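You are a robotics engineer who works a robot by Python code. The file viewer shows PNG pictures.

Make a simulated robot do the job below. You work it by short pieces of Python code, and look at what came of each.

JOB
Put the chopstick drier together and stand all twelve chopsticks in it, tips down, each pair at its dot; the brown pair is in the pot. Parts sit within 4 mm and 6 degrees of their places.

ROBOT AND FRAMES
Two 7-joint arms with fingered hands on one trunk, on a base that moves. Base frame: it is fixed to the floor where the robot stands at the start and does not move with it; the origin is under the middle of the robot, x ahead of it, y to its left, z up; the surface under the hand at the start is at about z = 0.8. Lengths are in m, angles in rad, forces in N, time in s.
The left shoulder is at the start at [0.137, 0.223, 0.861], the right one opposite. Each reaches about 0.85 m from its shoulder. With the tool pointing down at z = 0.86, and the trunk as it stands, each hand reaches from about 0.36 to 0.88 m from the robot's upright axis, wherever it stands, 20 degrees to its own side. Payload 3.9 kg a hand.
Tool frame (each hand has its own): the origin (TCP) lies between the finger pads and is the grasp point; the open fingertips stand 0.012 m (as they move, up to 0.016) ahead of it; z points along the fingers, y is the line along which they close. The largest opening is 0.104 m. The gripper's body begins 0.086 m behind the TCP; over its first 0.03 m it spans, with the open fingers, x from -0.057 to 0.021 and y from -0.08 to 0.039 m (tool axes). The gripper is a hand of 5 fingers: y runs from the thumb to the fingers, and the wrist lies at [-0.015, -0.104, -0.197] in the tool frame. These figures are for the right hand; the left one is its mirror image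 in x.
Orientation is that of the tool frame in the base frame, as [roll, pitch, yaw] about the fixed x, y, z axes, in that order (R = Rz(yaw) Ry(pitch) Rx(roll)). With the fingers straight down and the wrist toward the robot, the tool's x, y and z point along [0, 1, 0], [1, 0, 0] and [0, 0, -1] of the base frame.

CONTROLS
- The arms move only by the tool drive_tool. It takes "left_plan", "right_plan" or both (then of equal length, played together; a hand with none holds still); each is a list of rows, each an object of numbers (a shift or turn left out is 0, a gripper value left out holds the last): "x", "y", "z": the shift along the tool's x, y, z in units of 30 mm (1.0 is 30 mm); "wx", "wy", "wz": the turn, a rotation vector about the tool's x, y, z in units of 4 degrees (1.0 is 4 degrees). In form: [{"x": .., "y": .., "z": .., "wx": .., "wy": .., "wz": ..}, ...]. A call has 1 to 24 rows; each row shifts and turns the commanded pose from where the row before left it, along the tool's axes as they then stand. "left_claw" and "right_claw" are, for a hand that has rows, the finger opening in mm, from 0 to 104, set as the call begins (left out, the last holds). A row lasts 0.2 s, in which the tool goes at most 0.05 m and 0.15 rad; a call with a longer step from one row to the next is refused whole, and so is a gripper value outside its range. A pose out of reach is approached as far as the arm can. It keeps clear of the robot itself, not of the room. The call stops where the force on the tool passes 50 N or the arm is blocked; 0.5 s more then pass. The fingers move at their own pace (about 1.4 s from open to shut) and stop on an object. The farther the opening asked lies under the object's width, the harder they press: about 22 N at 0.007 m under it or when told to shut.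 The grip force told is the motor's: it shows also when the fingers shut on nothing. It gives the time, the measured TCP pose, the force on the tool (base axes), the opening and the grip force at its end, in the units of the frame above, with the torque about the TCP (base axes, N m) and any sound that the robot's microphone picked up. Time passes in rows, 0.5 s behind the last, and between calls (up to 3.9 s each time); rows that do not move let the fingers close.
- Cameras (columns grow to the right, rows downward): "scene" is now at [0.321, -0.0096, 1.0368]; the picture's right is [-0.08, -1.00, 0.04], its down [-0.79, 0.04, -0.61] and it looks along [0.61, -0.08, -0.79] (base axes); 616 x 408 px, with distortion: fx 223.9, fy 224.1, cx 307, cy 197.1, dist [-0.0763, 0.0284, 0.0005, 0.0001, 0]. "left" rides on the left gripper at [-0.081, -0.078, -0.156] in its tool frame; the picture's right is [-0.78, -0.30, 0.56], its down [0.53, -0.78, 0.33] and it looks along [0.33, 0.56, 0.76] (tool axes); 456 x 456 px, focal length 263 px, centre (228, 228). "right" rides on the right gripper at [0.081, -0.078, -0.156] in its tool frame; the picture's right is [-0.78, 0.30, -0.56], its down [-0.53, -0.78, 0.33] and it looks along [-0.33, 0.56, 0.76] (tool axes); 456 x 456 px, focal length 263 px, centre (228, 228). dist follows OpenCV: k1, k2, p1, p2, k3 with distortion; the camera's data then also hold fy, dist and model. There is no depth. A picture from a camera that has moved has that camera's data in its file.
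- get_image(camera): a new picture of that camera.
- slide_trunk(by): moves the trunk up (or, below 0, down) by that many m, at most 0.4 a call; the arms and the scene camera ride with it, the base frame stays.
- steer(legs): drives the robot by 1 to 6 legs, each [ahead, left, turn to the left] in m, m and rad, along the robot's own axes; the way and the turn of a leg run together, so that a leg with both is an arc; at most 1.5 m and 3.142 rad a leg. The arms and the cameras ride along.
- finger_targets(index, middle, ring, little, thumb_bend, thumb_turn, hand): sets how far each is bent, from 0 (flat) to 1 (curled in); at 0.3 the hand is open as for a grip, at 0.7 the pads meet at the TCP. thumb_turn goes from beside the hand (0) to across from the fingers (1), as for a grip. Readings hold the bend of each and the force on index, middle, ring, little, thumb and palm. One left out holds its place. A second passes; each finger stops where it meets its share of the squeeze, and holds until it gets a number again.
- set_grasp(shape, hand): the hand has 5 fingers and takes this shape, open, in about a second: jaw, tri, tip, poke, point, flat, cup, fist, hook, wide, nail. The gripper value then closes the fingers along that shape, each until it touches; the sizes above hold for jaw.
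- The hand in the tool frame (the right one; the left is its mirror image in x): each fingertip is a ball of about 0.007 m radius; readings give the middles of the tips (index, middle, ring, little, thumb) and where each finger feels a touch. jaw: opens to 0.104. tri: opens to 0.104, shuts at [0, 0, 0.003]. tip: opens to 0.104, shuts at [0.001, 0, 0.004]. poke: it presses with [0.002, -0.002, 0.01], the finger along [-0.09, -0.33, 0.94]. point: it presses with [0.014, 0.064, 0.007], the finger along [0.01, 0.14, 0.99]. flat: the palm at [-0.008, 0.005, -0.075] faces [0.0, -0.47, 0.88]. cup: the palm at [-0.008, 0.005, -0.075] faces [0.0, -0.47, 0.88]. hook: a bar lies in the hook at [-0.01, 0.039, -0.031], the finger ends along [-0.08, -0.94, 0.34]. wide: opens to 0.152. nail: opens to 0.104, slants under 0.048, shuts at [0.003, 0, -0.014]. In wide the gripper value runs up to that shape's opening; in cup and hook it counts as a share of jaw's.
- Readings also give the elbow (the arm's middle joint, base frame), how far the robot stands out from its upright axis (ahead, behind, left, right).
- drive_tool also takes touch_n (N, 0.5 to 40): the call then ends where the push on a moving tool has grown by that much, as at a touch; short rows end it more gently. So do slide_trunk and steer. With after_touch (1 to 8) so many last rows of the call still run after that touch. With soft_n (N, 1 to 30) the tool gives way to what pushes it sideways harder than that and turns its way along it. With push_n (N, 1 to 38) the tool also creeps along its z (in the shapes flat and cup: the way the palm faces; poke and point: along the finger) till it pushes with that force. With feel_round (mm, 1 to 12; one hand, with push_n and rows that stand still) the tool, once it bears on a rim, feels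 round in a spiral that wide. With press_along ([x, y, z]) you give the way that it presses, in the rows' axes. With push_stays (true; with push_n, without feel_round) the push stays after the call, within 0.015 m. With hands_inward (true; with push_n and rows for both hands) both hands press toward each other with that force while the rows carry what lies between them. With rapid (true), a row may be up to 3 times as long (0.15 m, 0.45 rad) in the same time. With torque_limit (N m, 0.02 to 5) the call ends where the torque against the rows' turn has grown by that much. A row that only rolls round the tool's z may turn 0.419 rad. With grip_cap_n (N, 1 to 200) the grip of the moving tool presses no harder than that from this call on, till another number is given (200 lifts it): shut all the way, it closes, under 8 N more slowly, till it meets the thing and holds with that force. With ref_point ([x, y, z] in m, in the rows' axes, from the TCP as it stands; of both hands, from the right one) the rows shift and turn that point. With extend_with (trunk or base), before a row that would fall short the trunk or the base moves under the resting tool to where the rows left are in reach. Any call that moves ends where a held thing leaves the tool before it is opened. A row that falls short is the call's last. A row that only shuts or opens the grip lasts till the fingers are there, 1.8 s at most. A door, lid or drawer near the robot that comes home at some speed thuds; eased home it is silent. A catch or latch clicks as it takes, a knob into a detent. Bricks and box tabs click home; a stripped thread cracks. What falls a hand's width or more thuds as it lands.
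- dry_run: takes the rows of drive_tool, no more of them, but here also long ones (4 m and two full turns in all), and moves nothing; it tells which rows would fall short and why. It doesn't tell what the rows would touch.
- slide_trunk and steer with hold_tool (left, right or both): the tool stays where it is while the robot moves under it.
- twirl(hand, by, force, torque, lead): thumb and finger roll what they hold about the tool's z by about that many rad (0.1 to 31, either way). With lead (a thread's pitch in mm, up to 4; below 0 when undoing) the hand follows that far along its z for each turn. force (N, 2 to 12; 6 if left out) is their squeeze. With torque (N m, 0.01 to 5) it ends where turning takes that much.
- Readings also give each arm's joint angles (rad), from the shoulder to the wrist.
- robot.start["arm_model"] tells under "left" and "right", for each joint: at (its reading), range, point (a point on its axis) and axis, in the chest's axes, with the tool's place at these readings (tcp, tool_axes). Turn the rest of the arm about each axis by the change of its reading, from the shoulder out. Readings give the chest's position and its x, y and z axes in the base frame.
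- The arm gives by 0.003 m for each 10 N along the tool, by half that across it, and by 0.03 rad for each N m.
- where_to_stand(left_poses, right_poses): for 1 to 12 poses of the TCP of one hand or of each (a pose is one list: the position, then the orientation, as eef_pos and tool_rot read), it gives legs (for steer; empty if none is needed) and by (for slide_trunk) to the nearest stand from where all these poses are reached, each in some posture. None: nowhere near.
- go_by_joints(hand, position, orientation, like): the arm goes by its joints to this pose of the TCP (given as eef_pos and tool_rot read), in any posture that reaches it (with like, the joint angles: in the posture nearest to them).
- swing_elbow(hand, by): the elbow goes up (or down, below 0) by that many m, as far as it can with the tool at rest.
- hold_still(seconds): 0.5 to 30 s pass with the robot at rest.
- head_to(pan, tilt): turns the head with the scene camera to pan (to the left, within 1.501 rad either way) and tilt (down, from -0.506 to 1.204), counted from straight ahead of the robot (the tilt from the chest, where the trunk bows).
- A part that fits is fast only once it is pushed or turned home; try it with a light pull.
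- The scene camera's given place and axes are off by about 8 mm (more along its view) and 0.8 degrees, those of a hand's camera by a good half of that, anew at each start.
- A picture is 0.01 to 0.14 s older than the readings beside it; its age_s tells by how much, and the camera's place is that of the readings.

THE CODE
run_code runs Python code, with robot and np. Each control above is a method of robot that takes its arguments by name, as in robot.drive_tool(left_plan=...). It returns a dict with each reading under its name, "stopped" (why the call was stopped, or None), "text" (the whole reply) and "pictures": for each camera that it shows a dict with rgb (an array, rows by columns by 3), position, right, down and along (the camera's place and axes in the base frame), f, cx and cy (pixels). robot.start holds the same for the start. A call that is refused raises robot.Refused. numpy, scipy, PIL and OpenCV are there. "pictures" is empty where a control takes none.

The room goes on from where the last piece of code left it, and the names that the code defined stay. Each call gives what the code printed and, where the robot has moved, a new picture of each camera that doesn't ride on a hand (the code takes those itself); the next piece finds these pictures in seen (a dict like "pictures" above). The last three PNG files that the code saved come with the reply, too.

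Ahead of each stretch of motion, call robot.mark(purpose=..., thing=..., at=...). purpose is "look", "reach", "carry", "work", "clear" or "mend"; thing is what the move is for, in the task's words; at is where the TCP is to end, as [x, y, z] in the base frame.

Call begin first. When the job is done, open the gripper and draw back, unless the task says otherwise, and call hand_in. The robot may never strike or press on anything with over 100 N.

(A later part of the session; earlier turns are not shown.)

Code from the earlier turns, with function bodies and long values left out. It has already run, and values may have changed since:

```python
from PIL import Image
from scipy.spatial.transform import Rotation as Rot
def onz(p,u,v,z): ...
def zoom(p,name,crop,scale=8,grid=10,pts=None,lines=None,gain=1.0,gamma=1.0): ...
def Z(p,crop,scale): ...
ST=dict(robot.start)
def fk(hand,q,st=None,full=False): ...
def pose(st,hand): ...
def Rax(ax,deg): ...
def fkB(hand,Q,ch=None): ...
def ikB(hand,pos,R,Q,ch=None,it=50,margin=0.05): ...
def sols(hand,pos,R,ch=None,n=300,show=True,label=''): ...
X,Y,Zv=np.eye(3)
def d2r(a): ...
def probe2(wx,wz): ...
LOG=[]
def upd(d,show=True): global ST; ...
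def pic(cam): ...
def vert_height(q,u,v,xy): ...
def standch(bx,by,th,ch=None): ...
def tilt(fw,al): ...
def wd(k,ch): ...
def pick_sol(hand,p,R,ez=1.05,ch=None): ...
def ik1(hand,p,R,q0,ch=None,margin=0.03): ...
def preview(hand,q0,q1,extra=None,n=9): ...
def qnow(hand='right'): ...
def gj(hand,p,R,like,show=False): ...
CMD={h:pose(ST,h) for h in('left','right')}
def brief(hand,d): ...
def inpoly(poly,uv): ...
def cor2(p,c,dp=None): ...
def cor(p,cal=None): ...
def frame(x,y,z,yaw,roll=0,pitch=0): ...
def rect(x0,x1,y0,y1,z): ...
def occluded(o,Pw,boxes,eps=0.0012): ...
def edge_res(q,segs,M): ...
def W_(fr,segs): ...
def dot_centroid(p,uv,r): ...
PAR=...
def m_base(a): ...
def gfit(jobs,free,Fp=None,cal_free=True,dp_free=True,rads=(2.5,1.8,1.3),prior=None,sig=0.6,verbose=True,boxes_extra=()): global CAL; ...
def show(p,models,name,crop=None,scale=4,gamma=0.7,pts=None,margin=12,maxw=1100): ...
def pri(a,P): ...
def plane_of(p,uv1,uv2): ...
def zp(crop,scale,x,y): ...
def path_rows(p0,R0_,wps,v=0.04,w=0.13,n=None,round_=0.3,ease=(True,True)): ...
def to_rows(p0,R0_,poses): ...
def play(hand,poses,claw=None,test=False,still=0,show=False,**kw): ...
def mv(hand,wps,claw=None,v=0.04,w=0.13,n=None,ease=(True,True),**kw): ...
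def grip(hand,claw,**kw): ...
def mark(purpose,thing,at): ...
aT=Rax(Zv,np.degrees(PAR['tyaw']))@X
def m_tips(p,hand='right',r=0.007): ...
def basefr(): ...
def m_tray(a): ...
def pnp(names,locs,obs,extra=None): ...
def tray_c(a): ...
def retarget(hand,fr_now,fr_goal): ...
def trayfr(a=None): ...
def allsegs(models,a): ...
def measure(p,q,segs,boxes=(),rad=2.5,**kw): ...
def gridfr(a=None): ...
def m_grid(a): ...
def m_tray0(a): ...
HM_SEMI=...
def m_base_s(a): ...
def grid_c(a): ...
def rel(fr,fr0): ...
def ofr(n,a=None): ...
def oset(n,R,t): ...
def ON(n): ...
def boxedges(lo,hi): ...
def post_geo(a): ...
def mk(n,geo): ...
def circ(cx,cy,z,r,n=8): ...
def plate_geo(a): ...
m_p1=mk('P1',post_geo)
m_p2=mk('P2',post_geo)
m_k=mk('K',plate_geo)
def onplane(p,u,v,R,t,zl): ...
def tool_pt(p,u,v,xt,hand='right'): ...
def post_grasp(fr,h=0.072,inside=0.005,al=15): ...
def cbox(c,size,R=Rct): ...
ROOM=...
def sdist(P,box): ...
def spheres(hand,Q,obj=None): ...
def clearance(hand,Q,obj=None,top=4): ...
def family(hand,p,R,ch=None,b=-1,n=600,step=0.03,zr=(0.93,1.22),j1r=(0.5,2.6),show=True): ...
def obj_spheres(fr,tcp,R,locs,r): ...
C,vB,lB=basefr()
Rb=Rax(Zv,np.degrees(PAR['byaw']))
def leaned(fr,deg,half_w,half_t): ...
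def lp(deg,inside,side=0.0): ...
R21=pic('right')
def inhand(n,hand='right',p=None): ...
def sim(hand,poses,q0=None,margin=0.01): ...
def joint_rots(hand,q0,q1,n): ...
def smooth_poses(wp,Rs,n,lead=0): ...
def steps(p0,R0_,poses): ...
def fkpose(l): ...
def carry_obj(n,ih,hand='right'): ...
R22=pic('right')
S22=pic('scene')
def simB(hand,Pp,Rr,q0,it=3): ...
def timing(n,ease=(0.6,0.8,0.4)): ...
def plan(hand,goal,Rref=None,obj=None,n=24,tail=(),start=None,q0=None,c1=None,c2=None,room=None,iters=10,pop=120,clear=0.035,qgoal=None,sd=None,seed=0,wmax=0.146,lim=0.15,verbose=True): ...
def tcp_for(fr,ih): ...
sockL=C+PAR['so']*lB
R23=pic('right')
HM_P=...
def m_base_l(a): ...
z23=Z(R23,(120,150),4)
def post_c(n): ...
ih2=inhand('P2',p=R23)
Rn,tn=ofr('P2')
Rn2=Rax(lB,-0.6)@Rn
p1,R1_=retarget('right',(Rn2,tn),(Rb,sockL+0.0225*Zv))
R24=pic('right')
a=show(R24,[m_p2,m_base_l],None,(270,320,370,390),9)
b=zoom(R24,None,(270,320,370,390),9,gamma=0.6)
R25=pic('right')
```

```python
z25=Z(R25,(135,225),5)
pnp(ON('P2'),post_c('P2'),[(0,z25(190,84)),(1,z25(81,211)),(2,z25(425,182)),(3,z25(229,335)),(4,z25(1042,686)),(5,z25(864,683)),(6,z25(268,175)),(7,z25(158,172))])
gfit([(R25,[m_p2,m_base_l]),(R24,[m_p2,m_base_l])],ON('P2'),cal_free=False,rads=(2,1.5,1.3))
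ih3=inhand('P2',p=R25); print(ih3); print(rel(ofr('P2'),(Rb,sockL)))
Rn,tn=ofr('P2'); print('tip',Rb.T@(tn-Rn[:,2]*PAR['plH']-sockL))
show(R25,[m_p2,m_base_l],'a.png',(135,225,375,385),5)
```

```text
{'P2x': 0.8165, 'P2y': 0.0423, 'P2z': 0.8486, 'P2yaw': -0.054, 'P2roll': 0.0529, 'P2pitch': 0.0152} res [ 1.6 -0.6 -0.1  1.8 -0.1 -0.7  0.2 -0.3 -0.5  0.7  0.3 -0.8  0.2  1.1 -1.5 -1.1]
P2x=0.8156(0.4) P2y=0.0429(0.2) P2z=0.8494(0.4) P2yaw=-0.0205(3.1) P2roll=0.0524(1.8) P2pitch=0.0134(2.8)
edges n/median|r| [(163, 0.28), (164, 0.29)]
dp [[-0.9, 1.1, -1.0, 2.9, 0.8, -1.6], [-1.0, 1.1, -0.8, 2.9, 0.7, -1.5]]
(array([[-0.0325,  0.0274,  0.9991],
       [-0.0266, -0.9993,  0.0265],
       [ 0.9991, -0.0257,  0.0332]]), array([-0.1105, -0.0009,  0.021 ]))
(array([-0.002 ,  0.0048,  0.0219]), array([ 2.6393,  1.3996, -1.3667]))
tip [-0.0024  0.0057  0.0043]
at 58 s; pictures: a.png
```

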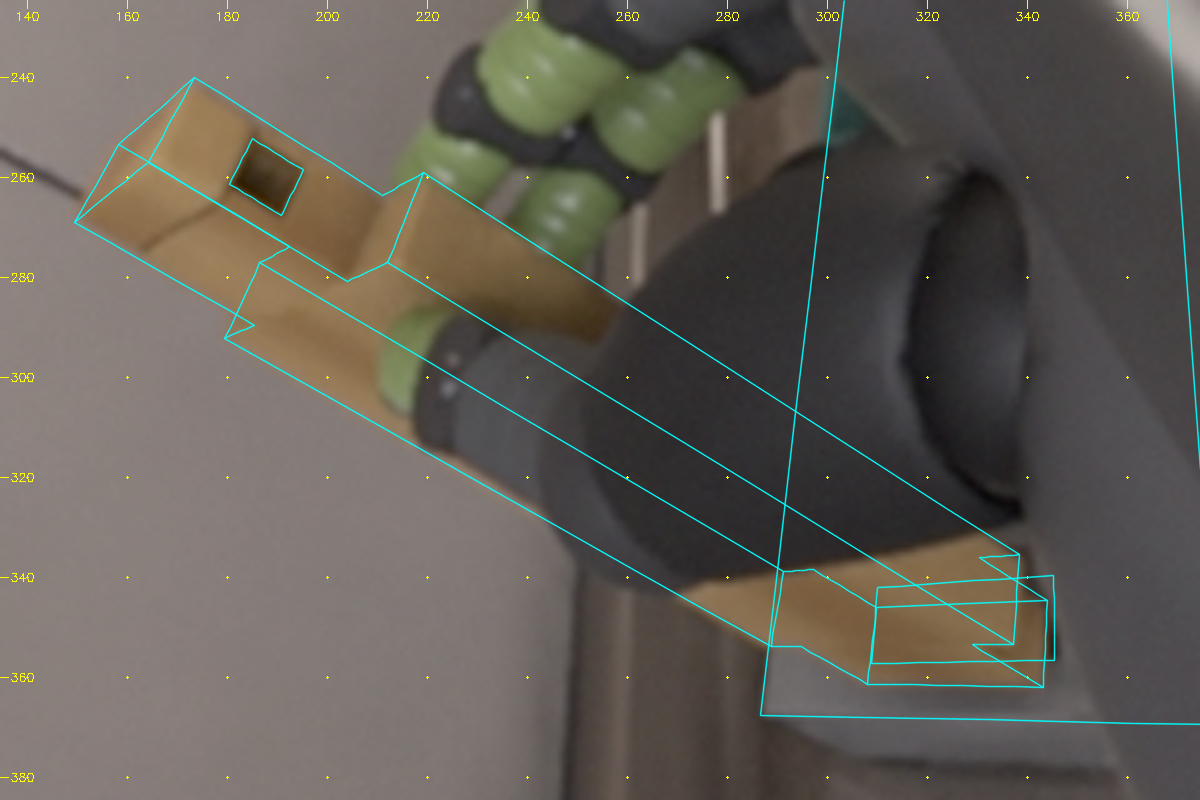

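```python
p1,R1_=retarget('right',ofr('P2'),(Rb,sockL+0.0203*Zv))
d=mv('right',[(p1,R1_)],n=3); print(ST['right_fingertips'])
def look_post(n,sock,ih,name='a.png',prev=None,crop=(270,320,370,390),mdl=None):
    p=pic('right'); p['masks']=[HM_P]
    if prev is not None: p['dp']=prev['dp'].copy()
    m={'P1':m_p1,'P2':m_p2}[n]; carry_obj(n,ih)
    if prev is not None: PAR[n+'x']+=p['dp'][0]; PAR[n+'y']+=p['dp'][1]; PAR[n+'z']+=p['dp'][2]
    gfit([(p,[m,m_base_l])],ON(n),cal_free=False,rads=(2.5,1.8,1.3))
    Rn,tn=ofr(n); print(rel((Rn,tn),(Rb,sock)),'tip',Rb.T@(tn-Rn[:,2]*PAR['plH']-sock))
    a=show(p,[m,m_base_l],None,crop,8); b=zoom(p,None,crop,8,gamma=0.6,grid=20); Image.fromarray(np.hstack([a,b])).save(name)
    return p,inhand(n,p=p)
R26,ih4=look_post('P2',sockL,ih3,prev=R25)
```

```text
t 59.2 stopped None pos [0.7943 0.0406 0.9571] err [ 0.0003 -0.0001 -0.0014] rot err [-0.001  0.004 -0.001] F [-0.7, 0.1, -0.5] T [-0.01, 0.02, -0.01] open 0.0069 grip 22.0
   q [1.909, 0.262, -2.37, 1.105, 0.634, -1.777, -2.576] elbow [0.4611, -0.0533, 1.086] ff [10.5, 10.8, 0.0, 0.0, 21.2, 0.0]
   >> right joints allow a turn about the tool's z of: [4.538, -0.524]
[[0.0093, 0.0106, 0.0042], [-0.007, 0.0119, 0.0041], [-0.0251, -0.0043, -0.0649], [-0.0371, -0.0055, -0.0705], [-0.0002, -0.0106, 0.0035]]
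P2x=0.8174(0.6) P2y=0.0380(0.3) P2z=0.8463(0.5) P2yaw=0.0040(5.3) P2roll=0.0119(3.0) P2pitch=0.0312(5.1)
edges n/median|r| [(151, 0.27)]
dp [[-0.1, 2.1, -0.9, 2.6, 0.3, 0.2]]
(array([0.0001, 0.0001, 0.0188]), array([0.4743, 1.8678, 0.4023])) tip [-0.0004  0.0003  0.0012]
at 59 s; pictures: scene, a.png
```

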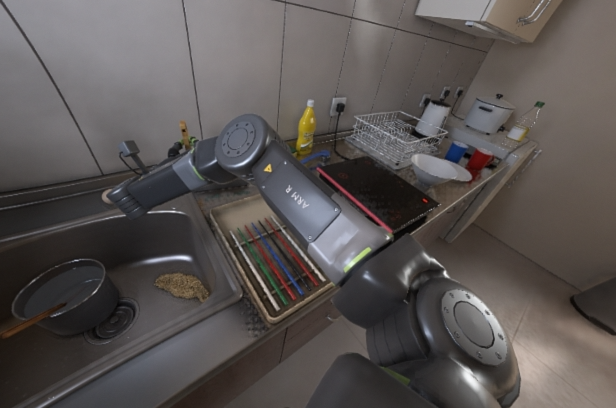

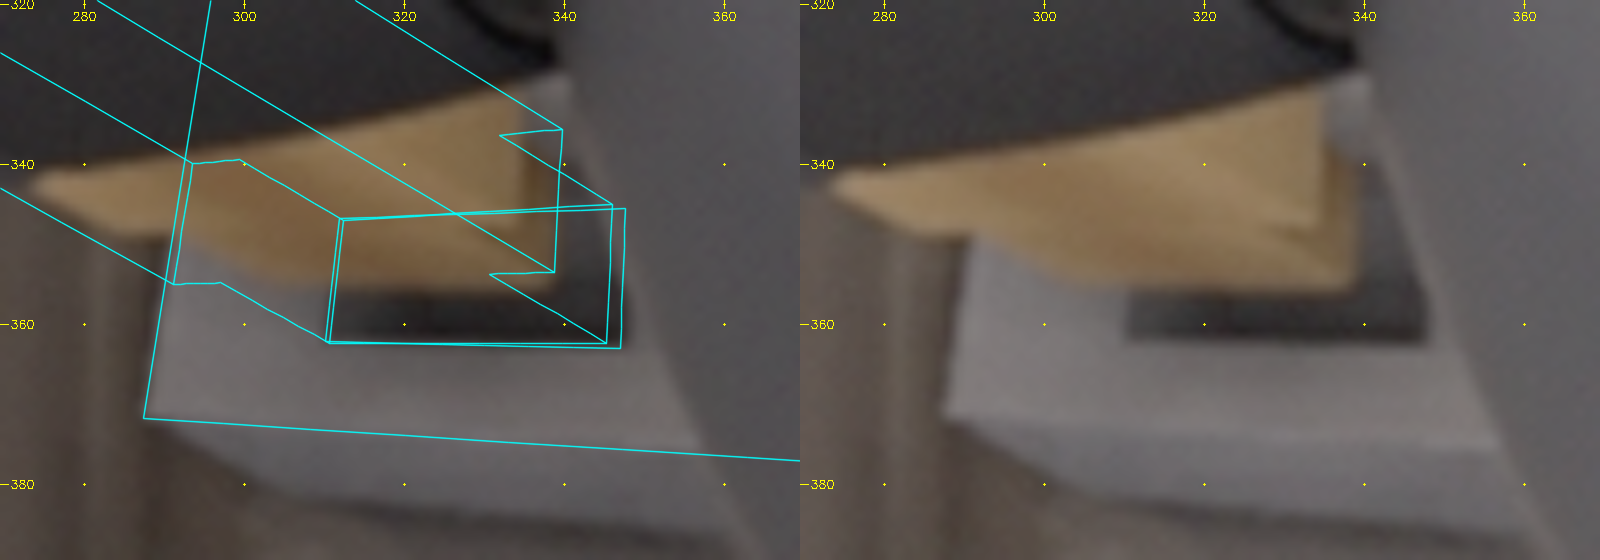

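```python
R27=pic('right'); R27['masks']=[HM_P]; R27['dp']=R26['dp'].copy()
zoom(R27,'a.png',(135,225,375,385),5,gamma=0.65)
for l in LOG[-7:]: print(l['time'],l['right_fingertips'][0],l['right_fingertips'][1],l['right_fingertips'][4],l['right_finger forces'],l['right_bend'],l.get('right_touch'))
```

```text
45.9 [0.0085, 0.0161, 0.0041] [-0.0097, 0.0136, 0.0032] [-0.0002, -0.0166, 0.0039] [0.0, 15.1, 0.1, 0.0, 0.1, 0.0] [0.63, 0.65, 0.95, 0.96, 0.64, 1.0] [None, [-0.0084, 0.0303, 0.0015], None, None, None]
47.9 [0.0085, 0.0161, 0.0041] [-0.0089, 0.0157, 0.0044] [-0.0002, -0.0166, 0.0039] [0.1, 0.1, 0.0, 0.0, 0.0, 0.0] [0.63, 0.63, 0.95, 0.96, 0.64, 1.0] None
49.3 [0.0093, 0.0106, 0.0042] [-0.0092, 0.0124, 0.0033] [0.0002, -0.0102, 0.0029] [11.7, 10.0, 0.1, 0.1, 21.8, 0.0] [0.66, 0.67, 1.0, 1.0, 0.67, 1.0] [[0.0093, 0.0071, 0.0037], [-0.009, 0.0081, 0.0027], None, None, [0.0002, -0.0068, 0.003]]
50.9 [0.0093, 0.0106, 0.0042] [-0.0092, 0.0124, 0.0033] [0.0002, -0.0102, 0.0029] [12.1, 9.6, 0.0, 0.0, 21.8, 0.0] [0.66, 0.67, 1.0, 1.0, 0.67, 1.0] [[0.0093, 0.0073, 0.005], [-0.0093, 0.0082, 0.0028], None, None, [0.0, -0.0072, 0.0027]]
56.9 [0.0093, 0.0106, 0.0042] [-0.0092, 0.0124, 0.0033] [-0.0009, -0.0106, 0.0031] [11.2, 10.3, 0.0, 0.0, 21.5, 0.0] [0.67, 0.67, 1.0, 1.0, 0.67, 1.0] [[0.0085, 0.0066, 0.0038], [-0.0089, 0.008, 0.0032], None, None, [0.0, -0.0059, 0.0027]]
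58.3 [0.0093, 0.0106, 0.0042] [-0.0102, 0.0107, 0.004] [-0.0002, -0.0106, 0.0035] [12.1, 9.5, 0.0, 0.0, 21.6, 0.0] [0.66, 0.68, 1.0, 1.0, 0.67, 1.0] [[0.0093, 0.0078, 0.004], [-0.0096, 0.007, 0.0028], None, None, [0.0007, -0.0065, 0.0023]]
59.2 [0.0093, 0.0106, 0.0042] [-0.007, 0.0119, 0.0041] [-0.0002, -0.0106, 0.0035] [10.5, 10.8, 0.0, 0.0, 21.2, 0.0] [0.67, 0.67, 1.0, 1.0, 0.67, 1.0] [[0.0087, 0.007, 0.0037], [-0.0064, 0.0071, 0.0027], None, None, [0.0001, -0.0068, 0.0035]]
at 59 s; pictures: a.png
```

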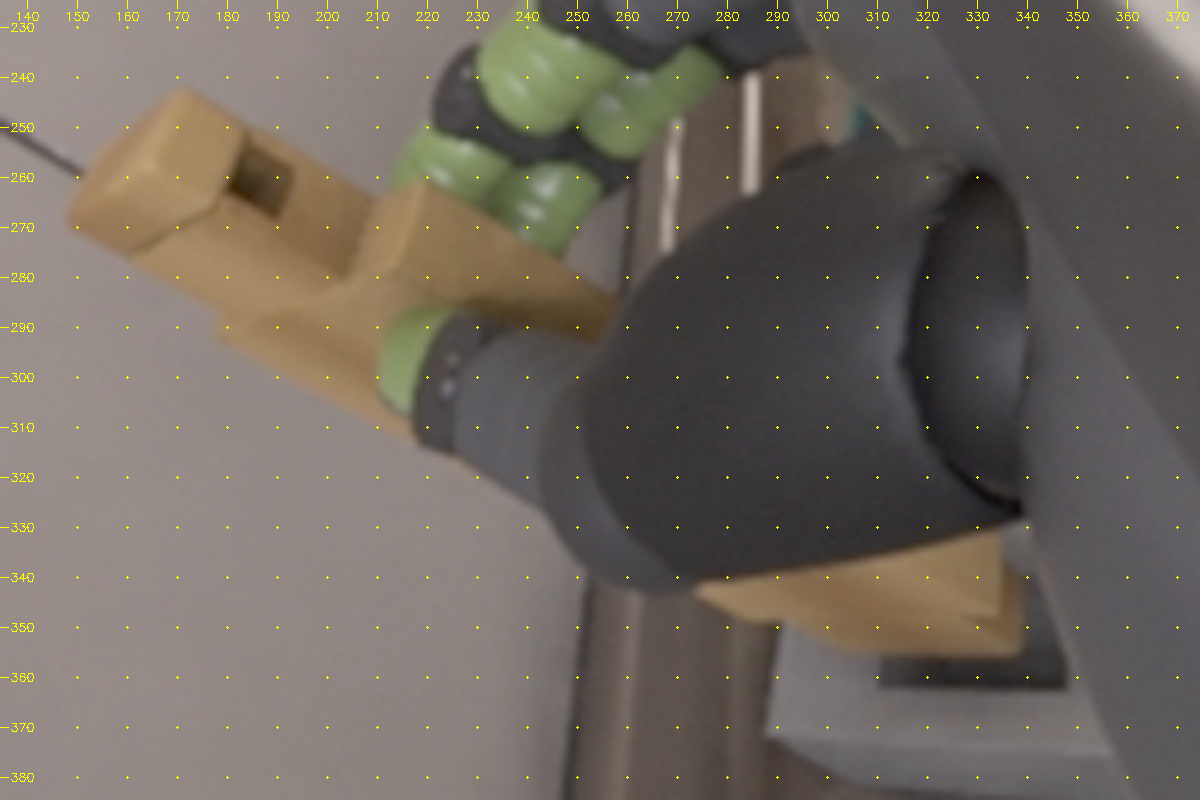

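```python
z27=Z(R27,(135,225),5)
def post_c2(n):
    def f(a):
        w,t,H=a['pW']/2,a['pT']/2,a['pH']; lw,uw=a['plW']/2,a['puW']/2; lb=-a['plH']
        return W_(ofr(n,a),[(-w,-t,H),(w,t,H),(-lw,t,lb),(lw,t,lb),(-uw,0,H+a['phz']),(-w,t,0),(w,t,0)])
    return f
_pg=post_geo
def post_geo(a):
    s,b=_pg(a); H=a['pH']; s=np.array(s,float); zc=H+a['phz']+a['phH']/2
    keep=~((s[:,:,2]>H+a['puH']-1e-6).all(1)); s=s[keep]; s[:,:,2]=np.minimum(s[:,:,2],zc)
    return s,b
m_p1=mk('P1',post_geo); m_p2=mk('P2',post_geo)
pnp(ON('P2'),post_c2('P2'),[(0,z27(421,181)),(1,z27(217,335)),(2,z27(1019,655)),(3,z27(843,650)),(4,z27(262,180)),(5,z27(997,616)),(6,z27(748,621))])
gfit([(R27,[m_p2,m_base_l]),(R26,[m_p2,m_base_l])],ON('P2'),cal_free=False,rads=(1.8,1.3))
ih4=inhand('P2',p=R27); print(ih4); print(rel(ofr('P2'),(Rb,sockL)))
Rn,tn=ofr('P2'); print('tip',Rb.T@(tn-Rn[:,2]*PAR['plH']-sockL))
show(R27,[m_p2,m_base_l],'a.png',(135,225,375,385),4)
```

```text
{'P2x': 0.8218, 'P2y': 0.0334, 'P2z': 0.8494, 'P2yaw': -0.0078, 'P2roll': -0.0422, 'P2pitch': -0.0375} res [ 0.2 -0.9 -0.6  0.3 -0.1  0.1  0.3  0.2  0.3  0.6 -0.7  0.4  0.7 -0.6]
P2x=0.8210(0.4) P2y=0.0336(0.2) P2z=0.8495(0.5) P2yaw=0.0125(3.3) P2roll=-0.0381(2.3) P2pitch=-0.0256(4.0)
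edges n/median|r| [(146, 0.24), (145, 0.22)]
dp [[-0.1, 2.1, -0.9, 2.5, 0.5, 0.3], [-0.2, 2.0, -0.9, 2.5, 0.4, 0.4]]
(array([[-0.0031, -0.0107,  0.9999],
       [-0.0381, -0.9992, -0.0108],
       [ 0.9993, -0.0381,  0.0027]]), array([-0.1074,  0.0038,  0.0243]))
(array([ 0.0041, -0.004 ,  0.0219]), array([-2.1095, -1.6155,  0.8692]))
tip [ 0.0046 -0.0047  0.0043]
at 59 s; pictures: a.png
```

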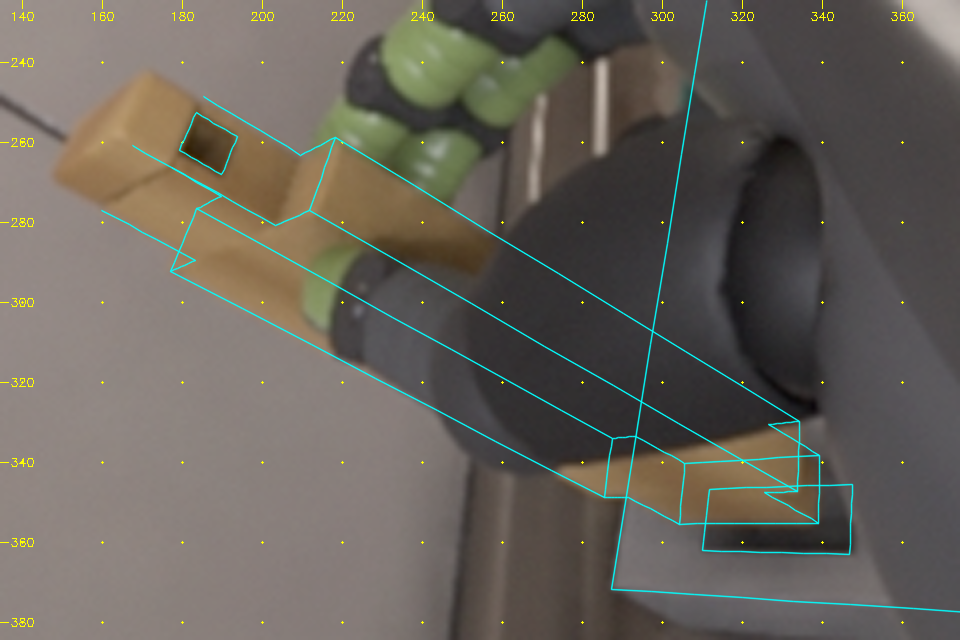

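```python
d=upd(robot.hold_still(seconds=1.0),False); brief('right',d); print(ST['right_fingertips'],ST.get('right_touch'))
R28=pic('right'); R28['masks']=[HM_P]; R28['dp']=R27['dp'].copy()
print(np.abs(R28['rgb'].astype(float)-R27['rgb'])[325:365,280:345].mean())
a=zoom(R27,None,(270,320,370,390),6,gamma=0.6,grid=20); b=zoom(R28,None,(270,320,370,390),6,gamma=0.6,grid=20); Image.fromarray(np.hstack([a,b])).save('a.png')
```

```text
t 60.2 stopped None pos [0.7943 0.0408 0.957 ] err [ 0.0003  0.0001 -0.0015] rot err [-0.001  0.004 -0.001] F [0.3, -0.9, -0.6] T [-0.05, 0.05, -0.01] open 0.0069 grip 21.9
   q [1.909, 0.26, -2.37, 1.105, 0.635, -1.777, -2.576] elbow [0.4584, -0.0527, 1.0895] ff [10.5, 10.7, 0.0, 0.0, 21.2, 0.1]
[[0.0093, 0.0106, 0.0042], [-0.007, 0.0119, 0.0041], [-0.0251, -0.0043, -0.0649], [-0.0371, -0.0055, -0.0705], [-0.0002, -0.0106, 0.0035]] [[0.0088, 0.0068, 0.0041], [-0.0071, 0.0073, 0.0025], None, None, [-0.0001, -0.0077, 0.0035]]
3.1839743589743588
at 60 s; pictures: scene, a.png
```

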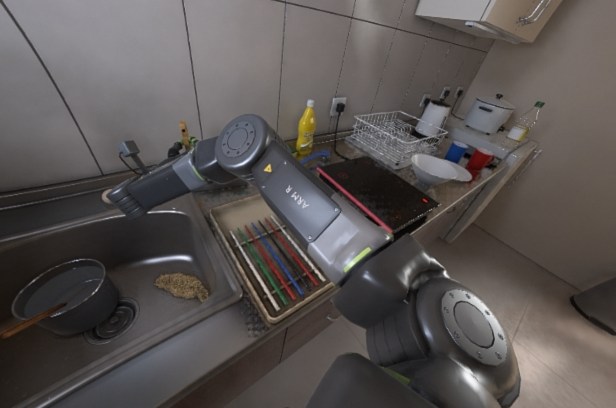

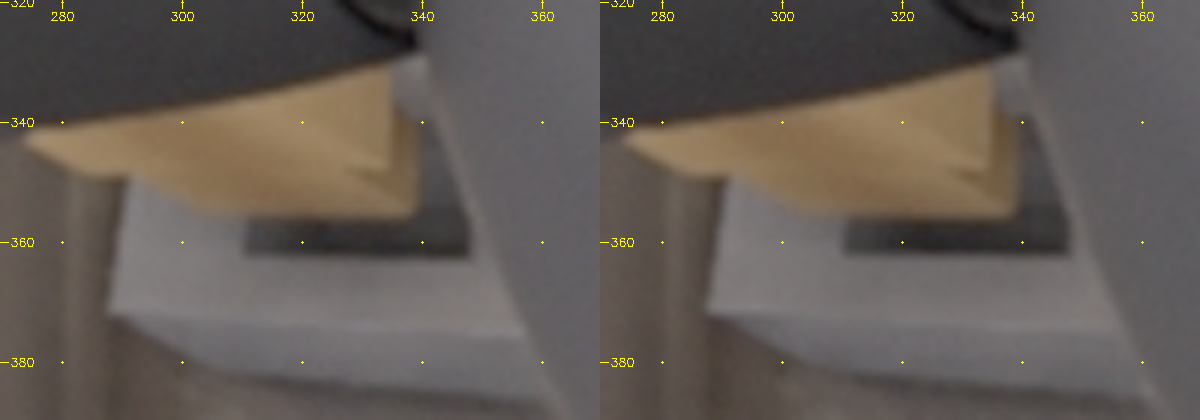

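```python
p1,R1_=retarget('right',ofr('P2'),(Rb,sockL+0.0215*Zv)); p0,R0_=CMD['right']
poses=path_rows(p0,R0_,[(p1,R1_)],n=2)+[(p1-dz*Zv,R1_) for dz in(0.0005,0.002,0.0035,0.005,0.007,0.009,0.011)]
z0=ST['right_eef_pos'][2]
d=play('right',poses,touch_n=2); print(ST['right_fingertips'],'cmd z',p1[2],'now',ST['right_eef_pos'][2])
R29=pic('right'); R29['masks']=[HM_P]; R29['dp']=R27['dp'].copy()
carry_obj('P2',ih4)
gfit([(R29,[m_base_l])],[],cal_free=False,rads=(2.5,1.5))
a=show(R29,[m_p2,m_base_l],None,(260,315,360,385),7); b=zoom(R29,None,(260,315,360,385),7,gamma=0.6,grid=20); Image.fromarray(np.hstack([a,b])).save('a.png')
```

```text
t 62.1 stopped stopped in row 7 (right hand): the force on the tool changed by as much as was asked; the commanded pose now lies on the row's line, as far along as the tool got pos [0.7934 0.0415 0.9562] err [0.0004 0.0004 0.0083] rot err [0.001 0.002 0.005] F [0.4, -0.4, -0.6] T [0.02, 0.03, 0.03] open 0.0078 grip 21.8
   q [1.913, 0.267, -2.34, 1.108, 0.66, -1.775, -2.578] elbow [0.46, -0.0563, 1.0884] ff [12.0, 10.1, 0.0, 0.0, 22.0, 0.0]
   >> right joints allow a turn about the tool's z of: [3.84, -0.524]
   >> stopped in row 7 (right hand): the force on the tool changed by as much as was asked; the commanded pose now lies on the row's line, as far along as the tool got
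[[0.0093, 0.0106, 0.0042], [-0.0094, 0.011, 0.0026], [-0.0251, -0.0043, -0.0649], [-0.0371, -0.0055, -0.0705], [-0.0002, -0.0106, 0.0035]] cmd z 0.9589154867354169 now 0.9562

edges n/median|r| [(36, 0.23)]
dp [[0.1, 1.4, -0.9, 1.9, 0.4, 0.4]]
at 62 s; pictures: scene, a.png
```

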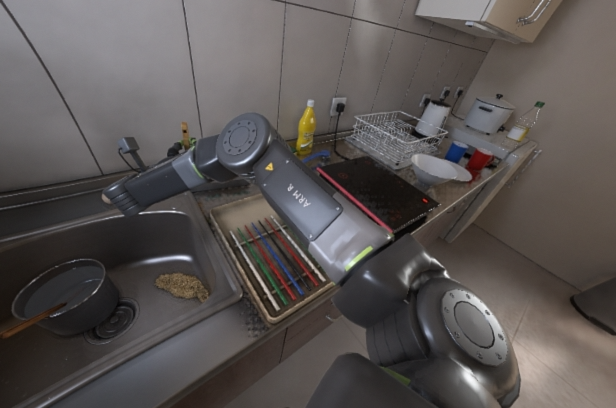

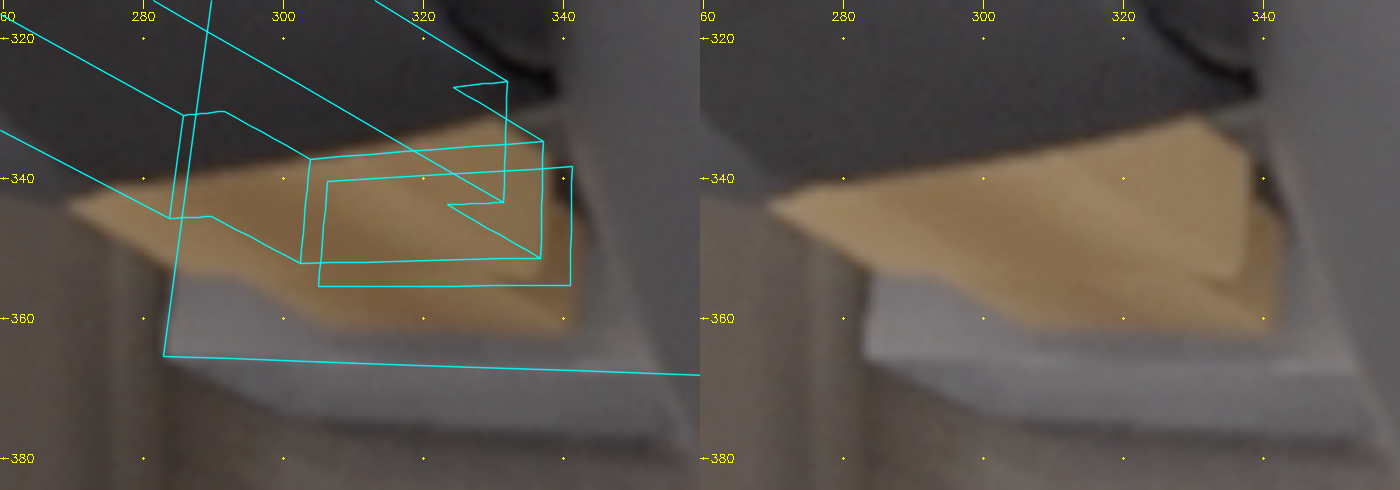

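```python
def set_inhand(n,ih,p):
    pos,R=pose(p['st'],'right')
    if 'dp' in p:
        dp=p['dp']; Rd=Rot.from_rotvec(dp[3:]).as_matrix(); pos=p['position']+dp[:3]+Rd@(pos-p['position']); R=Rd@R
    oset(n,R@ih[0],pos+R@ih[1])
set_inhand('P2',ih3,R29)
z29=Z(R29,(260,315),7)
gfit([(R29,[m_p2,m_base_l])],ON('P2'),cal_free=False,rads=(2.5,1.8,1.3))
Rn,tn=ofr('P2'); print(inhand('P2',p=R29)); print(rel(ofr('P2'),(Rb,sockL)),'tip',Rb.T@(tn-Rn[:,2]*PAR['plH']-sockL))
q=cor(R29)
for xy in [(1276-700,333),(1022-700,327)]: print('corner on top plane',Rb.T@(onz(q,*z29(*xy)[1:],C[2])-sockL))
show(R29,[m_p2,m_base_l],'a.png',(135,225,375,385),4)
```

```text
P2x=0.8157(0.7) P2y=0.0430(0.4) P2z=0.8456(0.7) P2yaw=0.0120(4.9) P2roll=0.0069(3.8) P2pitch=-0.0048(6.3)
edges n/median|r| [(138, 0.3)]
dp [[0.1, 1.5, -0.9, 1.9, 0.4, 0.4]]
(array([[-0.0285,  0.0348,  0.999 ],
       [-0.0389, -0.9987,  0.0336],
       [ 0.9988, -0.0379,  0.0298]]), array([-0.1096, -0.001 ,  0.0215]))
(array([-0.0019,  0.005 ,  0.0181]), array([2.672 , 1.3219, 0.3567])) tip [-0.0023  0.0058  0.0005]
corner on top plane [-0.021   0.0129  0.    ]
corner on top plane [0.0186 0.0127 0.    ]
at 62 s; pictures: a.png
```

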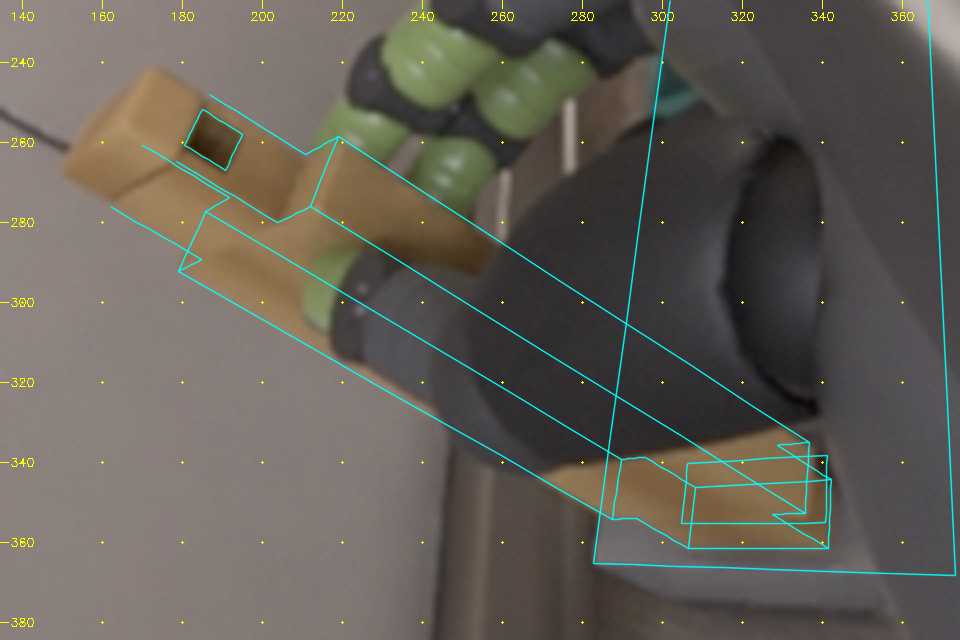

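```python
p0,R0_=CMD['right']; dl=0.0017*vB-0.0063*lB
poses=[(p0+0.5*dl+0.0002*Zv,R0_),(p0+dl,R0_),(p0+dl-0.0003*Zv,R0_)]+[(p0+dl-dz*Zv+s*lB,R0_) for dz,s in[(0.0015,0),(0.003,0),(0.005,0.0005),(0.008,0.0015),(0.011,0.003),(0.014,0.004),(0.017,0.0045),(0.020,0.0045)]]
z0=ST['right_eef_pos'][2]
d=play('right',poses,touch_n=2.5); print(ST['right_fingertips'],'sank',z0-ST['right_eef_pos'][2])
R30=pic('right'); R30['masks']=[HM_P]; R30['dp']=R29['dp'].copy()
gfit([(R30,[m_base_l])],[],cal_free=False,rads=(2.5,1.5))
a=show(R30,[m_base_l],None,(255,315,355,385),7); b=zoom(R30,None,(255,315,355,385),7,gamma=0.6,grid=20); Image.fromarray(np.hstack([a,b])).save('a.png')
```

```text
t 64.6 stopped None pos [0.7951 0.0393 0.9379] err [ 0.0002 -0.0003  0.0017] rot err [-0.    -0.002 -0.002] F [-1.0, -1.0, 0.8] T [-0.02, 0.0, 0.0] open 0.0074 grip 21.9
   q [1.869, 0.26, -2.342, 1.077, 0.646, -1.765, -2.555] elbow [0.4595, -0.0542, 1.0762] ff [10.5, 12.1, 0.1, 0.0, 22.2, 0.0]
   >> right joints allow a turn about the tool's z of: [3.665, -0.698]
[[0.0093, 0.0106, 0.0042], [-0.0071, 0.0103, 0.0034], [-0.0251, -0.0043, -0.0649], [-0.0371, -0.0055, -0.0705], [0.0, -0.0121, 0.0029]] sank 0.018300000000000094

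edges n/median|r| [(47, 0.27)]
dp [[-0.7, 1.2, -1.5, 3.1, 1.1, -0.6]]
at 65 s; pictures: scene, a.png
```

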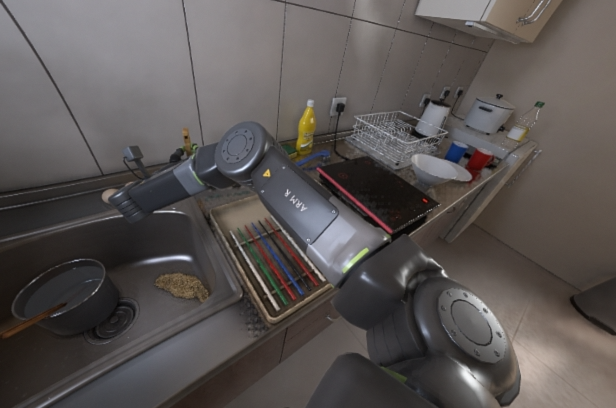

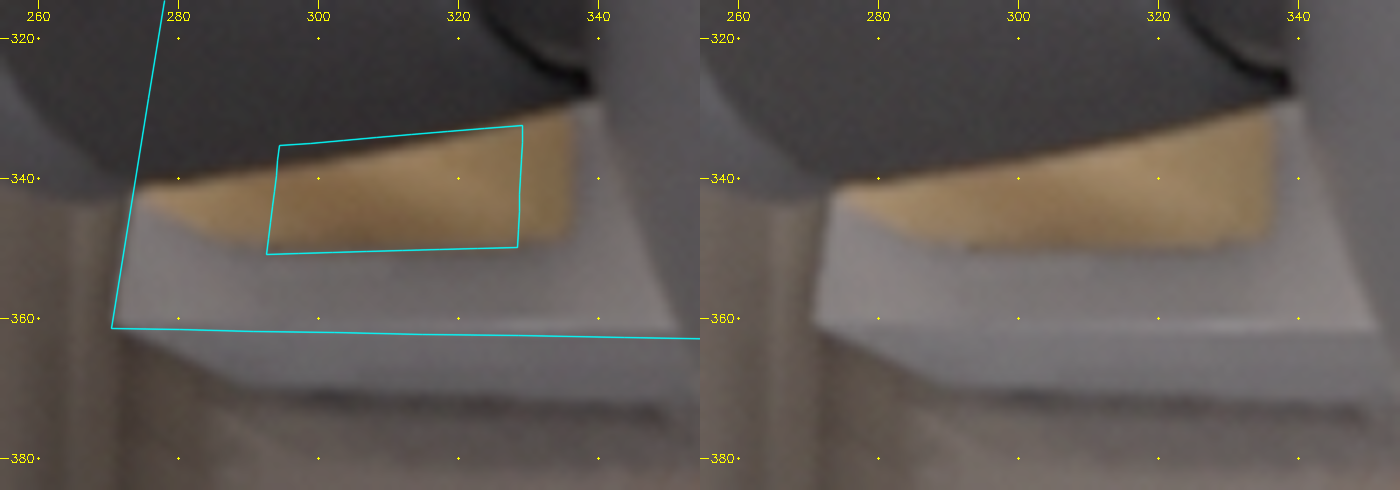

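```python
p,R=CMD['right']; p=p+0.001*Zv
mark('clear','post of the chopstick drier',p-0.05*vB+0.01*Zv)
poses=[(p,R),(p,R)]+path_rows(p,R,[(p-0.05*R[:,2]+0.015*Zv,R)],v=0.02,ease=(True,False))
d=play('right',poses,claw=28)
R31=pic('right'); R31['masks']=[HM_SEMI]; R31['dp']=R30['dp'].copy()
oset('P2',Rb,sockL)
ROOM['postL']=cbox(sockL+0.078*Zv,[0.055,0.015,0.157],Rb)
# second post: re-measure where it stands now
gfit([(R21,[m_p1,m_k]),(R22,[m_p1,m_k]),(S22,[m_p1,m_k])],['P1x','P1y','P1yaw'],cal_free=False,rads=(2,1.3),verbose=True)
f1=ofr('P1'); print(f1[1])
def lp1(deg,inside,side=0.0):
    p,R=post_grasp(leaned(f1,deg,PAR['pW']/2,0.007),h=0.108,inside=inside,al=0); return p+side*R[:,1],R
hv=lp1(0,-0.04); hv=(hv[0],Rax(aT,5)@hv[1])
qh,e,_=ik1('right',*hv,[1.56,1.97,-1.3,1.6,2.4,-1.7,-1.5])
ret=plan('right',hv,joint_rots('right',qnow(),qh,9),None,tail=[lp1(0,-0.01),lp1(8,0.005)],iters=14,qgoal=qh,clear=0.02,c1=[-0.05,-0.05,0.06])
play('right',ret,test=True)
show(R31,[m_p2,m_base_l],'a.png',(150,230,380,400),4)
```

```text
t 66.3 stopped None pos [0.7439 0.0431 0.9511] err [-0.0014 -0.0021 -0.0008] rot err [ 0.002 -0.     0.   ] F [-0.2, 0.2, -0.1] T [0.03, 0.03, 0.0] open 0.0267 grip 0.1
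   q [1.946, 0.304, -2.314, 1.333, 0.67, -1.932, -2.491] elbow [0.4618, -0.0705, 1.0995] ff [0.0, 0.0, 0.0, 0.1, 0.0, 0.0]
   >> right joints allow a turn about the tool's z of: [6.283, -0.524]
P1x=0.5422(0.2) P1y=-0.2637(0.6) P1yaw=0.0027(4.6)
edges n/median|r| [(132, 0.15), (108, 0.18), (124, 0.16)]
dp [[0.4, 0.9, -1.3, 0.3, 0.0, 0.1], [0.6, 0.3, 0.7, 1.0, -0.0, -1.2], [-0.1, -0.3, -0.0, -0.7, 0.2, -0.5]]
[ 0.5422 -0.2637  0.8325]
cost 1.07 {'err': 0.0, 'margin': 0.104, 'dp': 0.037, 'dw': 0.145, 'dq': 0.145, 'length': 0.476, 'turn': 3.168, 'clear': 0.02} q end [ 1.8   1.98 -1.64  1.73  2.33 -1.55 -1.56] x [ 0.05 -0.02 -0.05  0.18  0.24  0.01  0.28 -0.09  0.27 -0.11]
   tcp [[0.75, 0.04, 0.95], [0.75, 0.03, 0.93], [0.72, -0.0, 0.92], [0.66, -0.05, 0.91], [0.58, -0.12, 0.9], [0.49, -0.21, 0.9]] elbow z [1.1  1.1  1.1  1.09 1.08 1.07 1.06 1.05 1.04] [(0.023, 'parts', 'hand0', 23), (0.023, 'postL', 'hand0', 2), (0.053, 'counter', 'hand3', 6)]
24 rows: every row is in reach
at 66 s; pictures: scene, a.png
```

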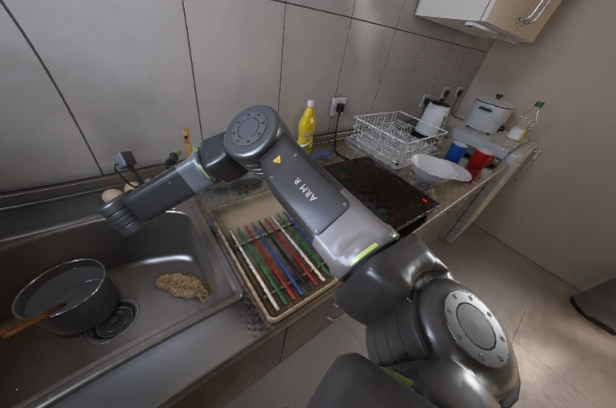

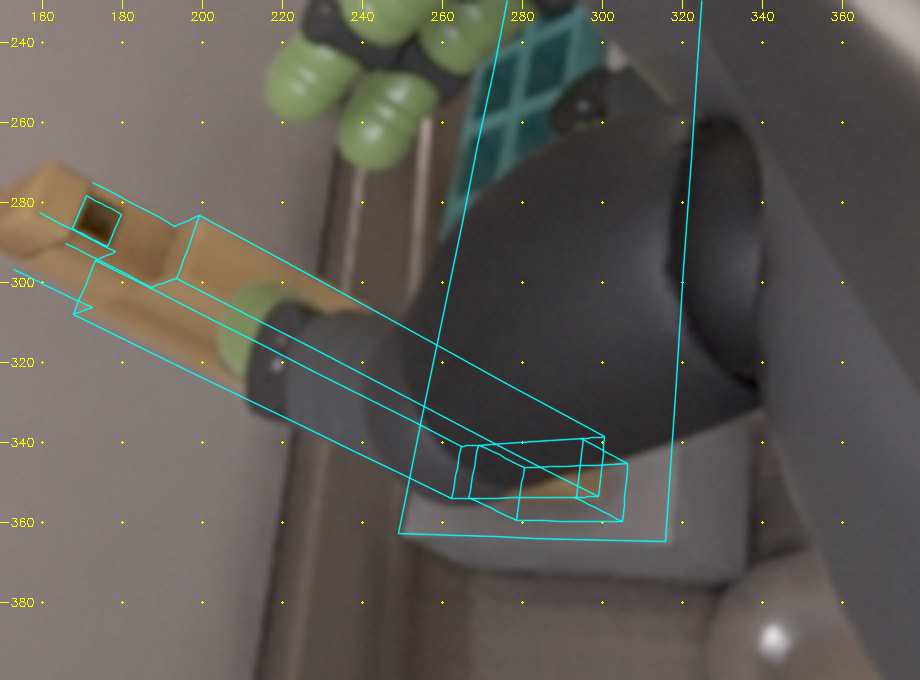

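```python
import inspect
def need_clear(hand,q0,off,goalq,obj,room,n,clear):
    S,_=spheres(hand,np.array([q0,goalq]),obj)
    D=np.min([(sdist(S[...,:3]+off,b)-S[...,3]).min(1) for b in room.values()],0); t=np.arange(1,n+1)
    return np.minimum(clear,np.minimum(D[0]+0.005*t,D[1]+0.005*(n-t)))-0.002
_plan=plan
def plan2(hand,goal,qgoal,obj=None,clear=0.045,n=24,Rref='joint',q0=None,start=None,**kw):
    q0=qnow(hand) if q0 is None else np.array(q0); st=start or CMD[hand]; off=st[0]-fk(hand,q0)[0]
    qg,e,_=ik1(hand,np.array(goal[0])-off,goal[1],qgoal)
    if e>1e-3: print('goal ik err',e)
    if isinstance(Rref,str): Rref=joint_rots(hand,q0,qg,9)
    cl=need_clear(hand,q0,off,qg,obj,kw.get('room') or ROOM,n,clear)
    return _plan(hand,goal,Rref,obj,n=n,qgoal=qg,clear=cl,q0=q0,start=st,**kw)
ret=plan2('right',hv,qh,tail=[lp1(0,-0.01),lp1(8,0.005)],iters=14,c1=[-0.06,-0.05,0.06])
t=play('right',ret,test=True)
if 'every row' in t:
    mark('reach','second post of the chopstick drier',lp1(8,0.005)[0])
    d=play('right',ret,claw=18)
    R32=pic('right'); R32['masks']=[HM_SEMI]
    gfit([(R32,[m_p1,m_k])],['P1x','P1y','P1yaw'],cal_free=False,rads=(2.5,1.5))
    show(R32,[m_p1,m_k],'a.png',(110,160,350,380),4)
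```

```text
cost 1.15 {'err': 0.0, 'margin': 0.088, 'dp': 0.04, 'dw': 0.145, 'dq': 0.15, 'length': 0.464, 'turn': 3.173, 'clear': 0.023} q end [ 1.91  1.99 -1.69  1.73  2.29 -1.58 -1.53] x [-0.03 -0.14 -0.05  0.21  0.29  0.06  0.25 -0.13  0.25 -0.13]
   tcp [[0.74, 0.03, 0.95], [0.72, -0.02, 0.93], [0.69, -0.04, 0.93], [0.64, -0.07, 0.93], [0.58, -0.12, 0.93], [0.49, -0.21, 0.91]] elbow z [1.1  1.11 1.11 1.1  1.1  1.09 1.07 1.04 1.03] [(0.023, 'parts', 'hand0', 23), (0.033, 'postL', 'hand0', 0), (0.059, 'counter', 'hand0', 23)]
24 rows: every row is in reach
t 72.4 stopped None pos [ 0.4331 -0.2775  0.8985] err [-0.0022  0.0019 -0.0012] rot err [ 0.001 -0.001 -0.009] F [0.3, 0.5, -0.6] T [-0.03, 0.04, -0.02] open 0.0183 grip 0.0
   q [1.955, 1.969, -1.574, 1.791, 2.262, -1.655, -1.353] elbow [0.1708, -0.4459, 1.0263] ff [0.1, 0.0, 0.1, 0.0, 0.1, 0.0]
   >> right joints allow a turn about the tool's z of: [4.712, -0.873]
P1x=0.5422(0.2) P1y=-0.2646(0.3) P1yaw=-0.0011(2.2)
edges n/median|r| [(191, 0.22)]
dp [[0.2, 0.0, -1.5, 2.4, 0.6, 0.3]]
at 72 s; pictures: scene, a.png
```

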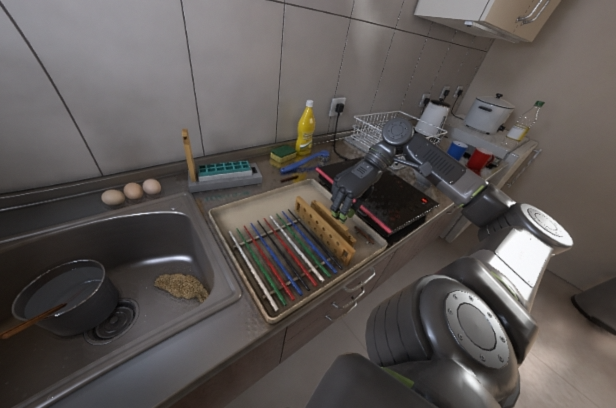

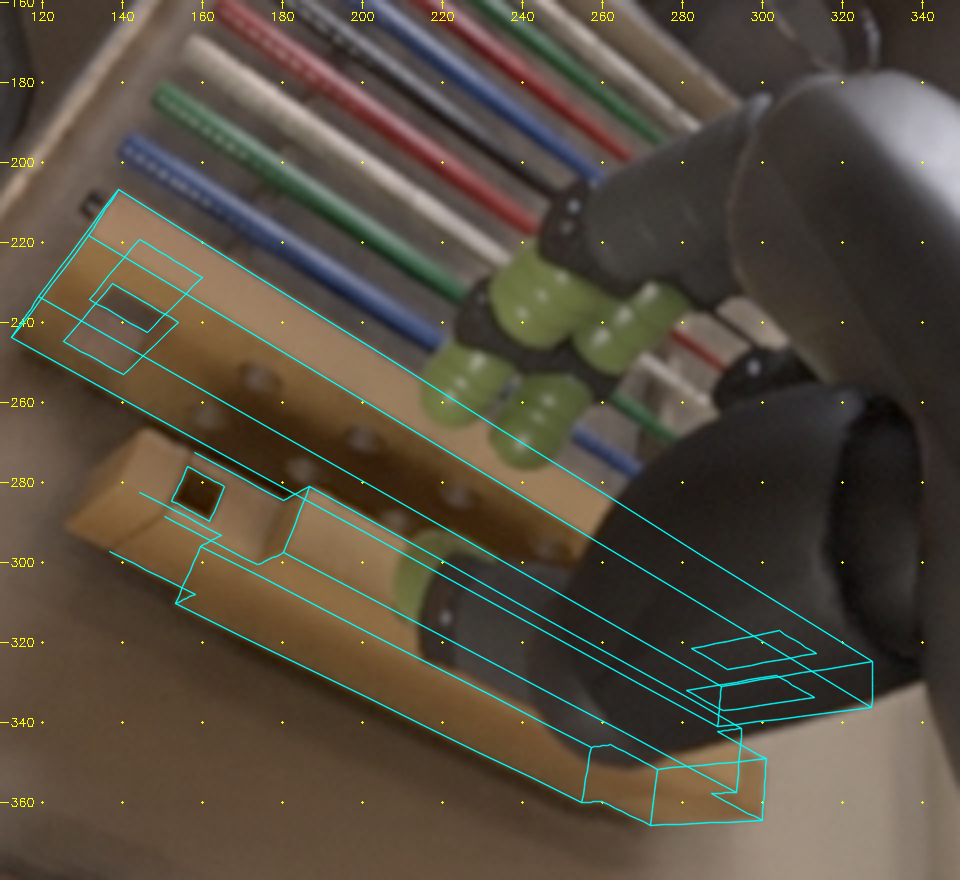

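```python
def truepose(p,hand='right'):
    pos,R=pose(p['st'],hand)
    if 'dp' in p:
        dp=p['dp']; Rd=Rot.from_rotvec(dp[3:]).as_matrix(); pos=p['position']+dp[:3]+Rd@(pos-p['position']); R=Rd@R
    return pos,R
def anchor(p,hand='right'): CMD[hand]=truepose(p,hand)
anchor(R32); f1=ofr('P1')
def lq(deg,hdeg,inside,side=0.0):
    p,R=lp1(deg,inside,side); return p,Rax(aT,hdeg)@lp1(0,0)[1]
poses=[lq(0,5,-0.033),lq(0,5,-0.022),lq(0,6,-0.012),lq(0,6,-0.006),lq(0,7,-0.002),lq(3,8,-0.0015,-0.001),lq(7,8,-0.001,-0.001),lq(8,8,0.002,-0.001),lq(8,8,0.0045,-0.0005),lq(8,8,0.0055)]
d=play('right',poses); print(ST.get('right_touch') if 'right_touch' in d else None)
if max(ST['right_finger forces'])<2:
    d=grip('right',9)
R33=pic('right'); R33['masks']=[HM_P]
Rl,tl=leaned(f1,8,PAR['pW']/2,0.007); oset('P1',Rl,tl)
gfit([(R33,[m_p1,m_k])],ON('P1'),cal_free=False,rads=(3,2,1.3)); ih=inhand('P1',p=R33); print(ih)
show(R33,[m_p1,m_k],'a.png',(120,170,350,380),4)
```

```text
t 74.8 stopped None pos [ 0.4364 -0.2875  0.8574] err [ 0.0001 -0.0007  0.0026] rot err [-0.007 -0.001  0.006] F [-0.5, -0.3, -0.4] T [0.02, 0.03, -0.01] open 0.0183 grip 0.1
   q [1.929, 1.977, -1.703, 1.724, 2.283, -1.587, -1.515] elbow [0.1698, -0.4462, 1.0275] ff [0.1, 0.1, 0.0, 0.0, 0.1, 0.0]
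   >> right joints allow a turn about the tool's z of: [3.84, -1.047]
None
t 76.0 stopped None pos [ 0.4363 -0.2876  0.8571] err [-0.     -0.0008  0.0023] rot err [-0.007  0.001  0.005] F [0.2, -0.2, -0.6] T [0.0, 0.01, -0.04] open 0.0118 grip 12.4
   q [1.927, 1.977, -1.703, 1.726, 2.283, -1.585, -1.515] elbow [0.1698, -0.4462, 1.0275] ff [6.6, 6.1, 0.0, 0.0, 12.8, 0.1]
   >> right joints allow a turn about the tool's z of: [3.84, -1.047]
   tips [[0.0091, 0.0124, 0.0032], [-0.0079, 0.0118, 0.0029], [-0.0249, -0.0071, -0.0615], [-0.0361, -0.0075, -0.0666], [-0.0001, -0.0113, 0.0022]]
P1x=0.5429(0.4) P1y=-0.2668(0.7) P1z=0.8333(0.7) P1yaw=0.0215(3.2) P1roll=-0.0555(4.2) P1pitch=-0.0144(5.0)
edges n/median|r| [(186, 0.18)]
dp [[0.7, 0.7, -0.0, 1.0, 0.0, -0.2]]
(array([[-0.0067, -0.0168,  0.9998],
       [-0.0508, -0.9986, -0.0171],
       [ 0.9987, -0.0509,  0.0058]]), array([-0.1077,  0.001 ,  0.024 ]))
at 76 s; pictures: scene, a.png
```

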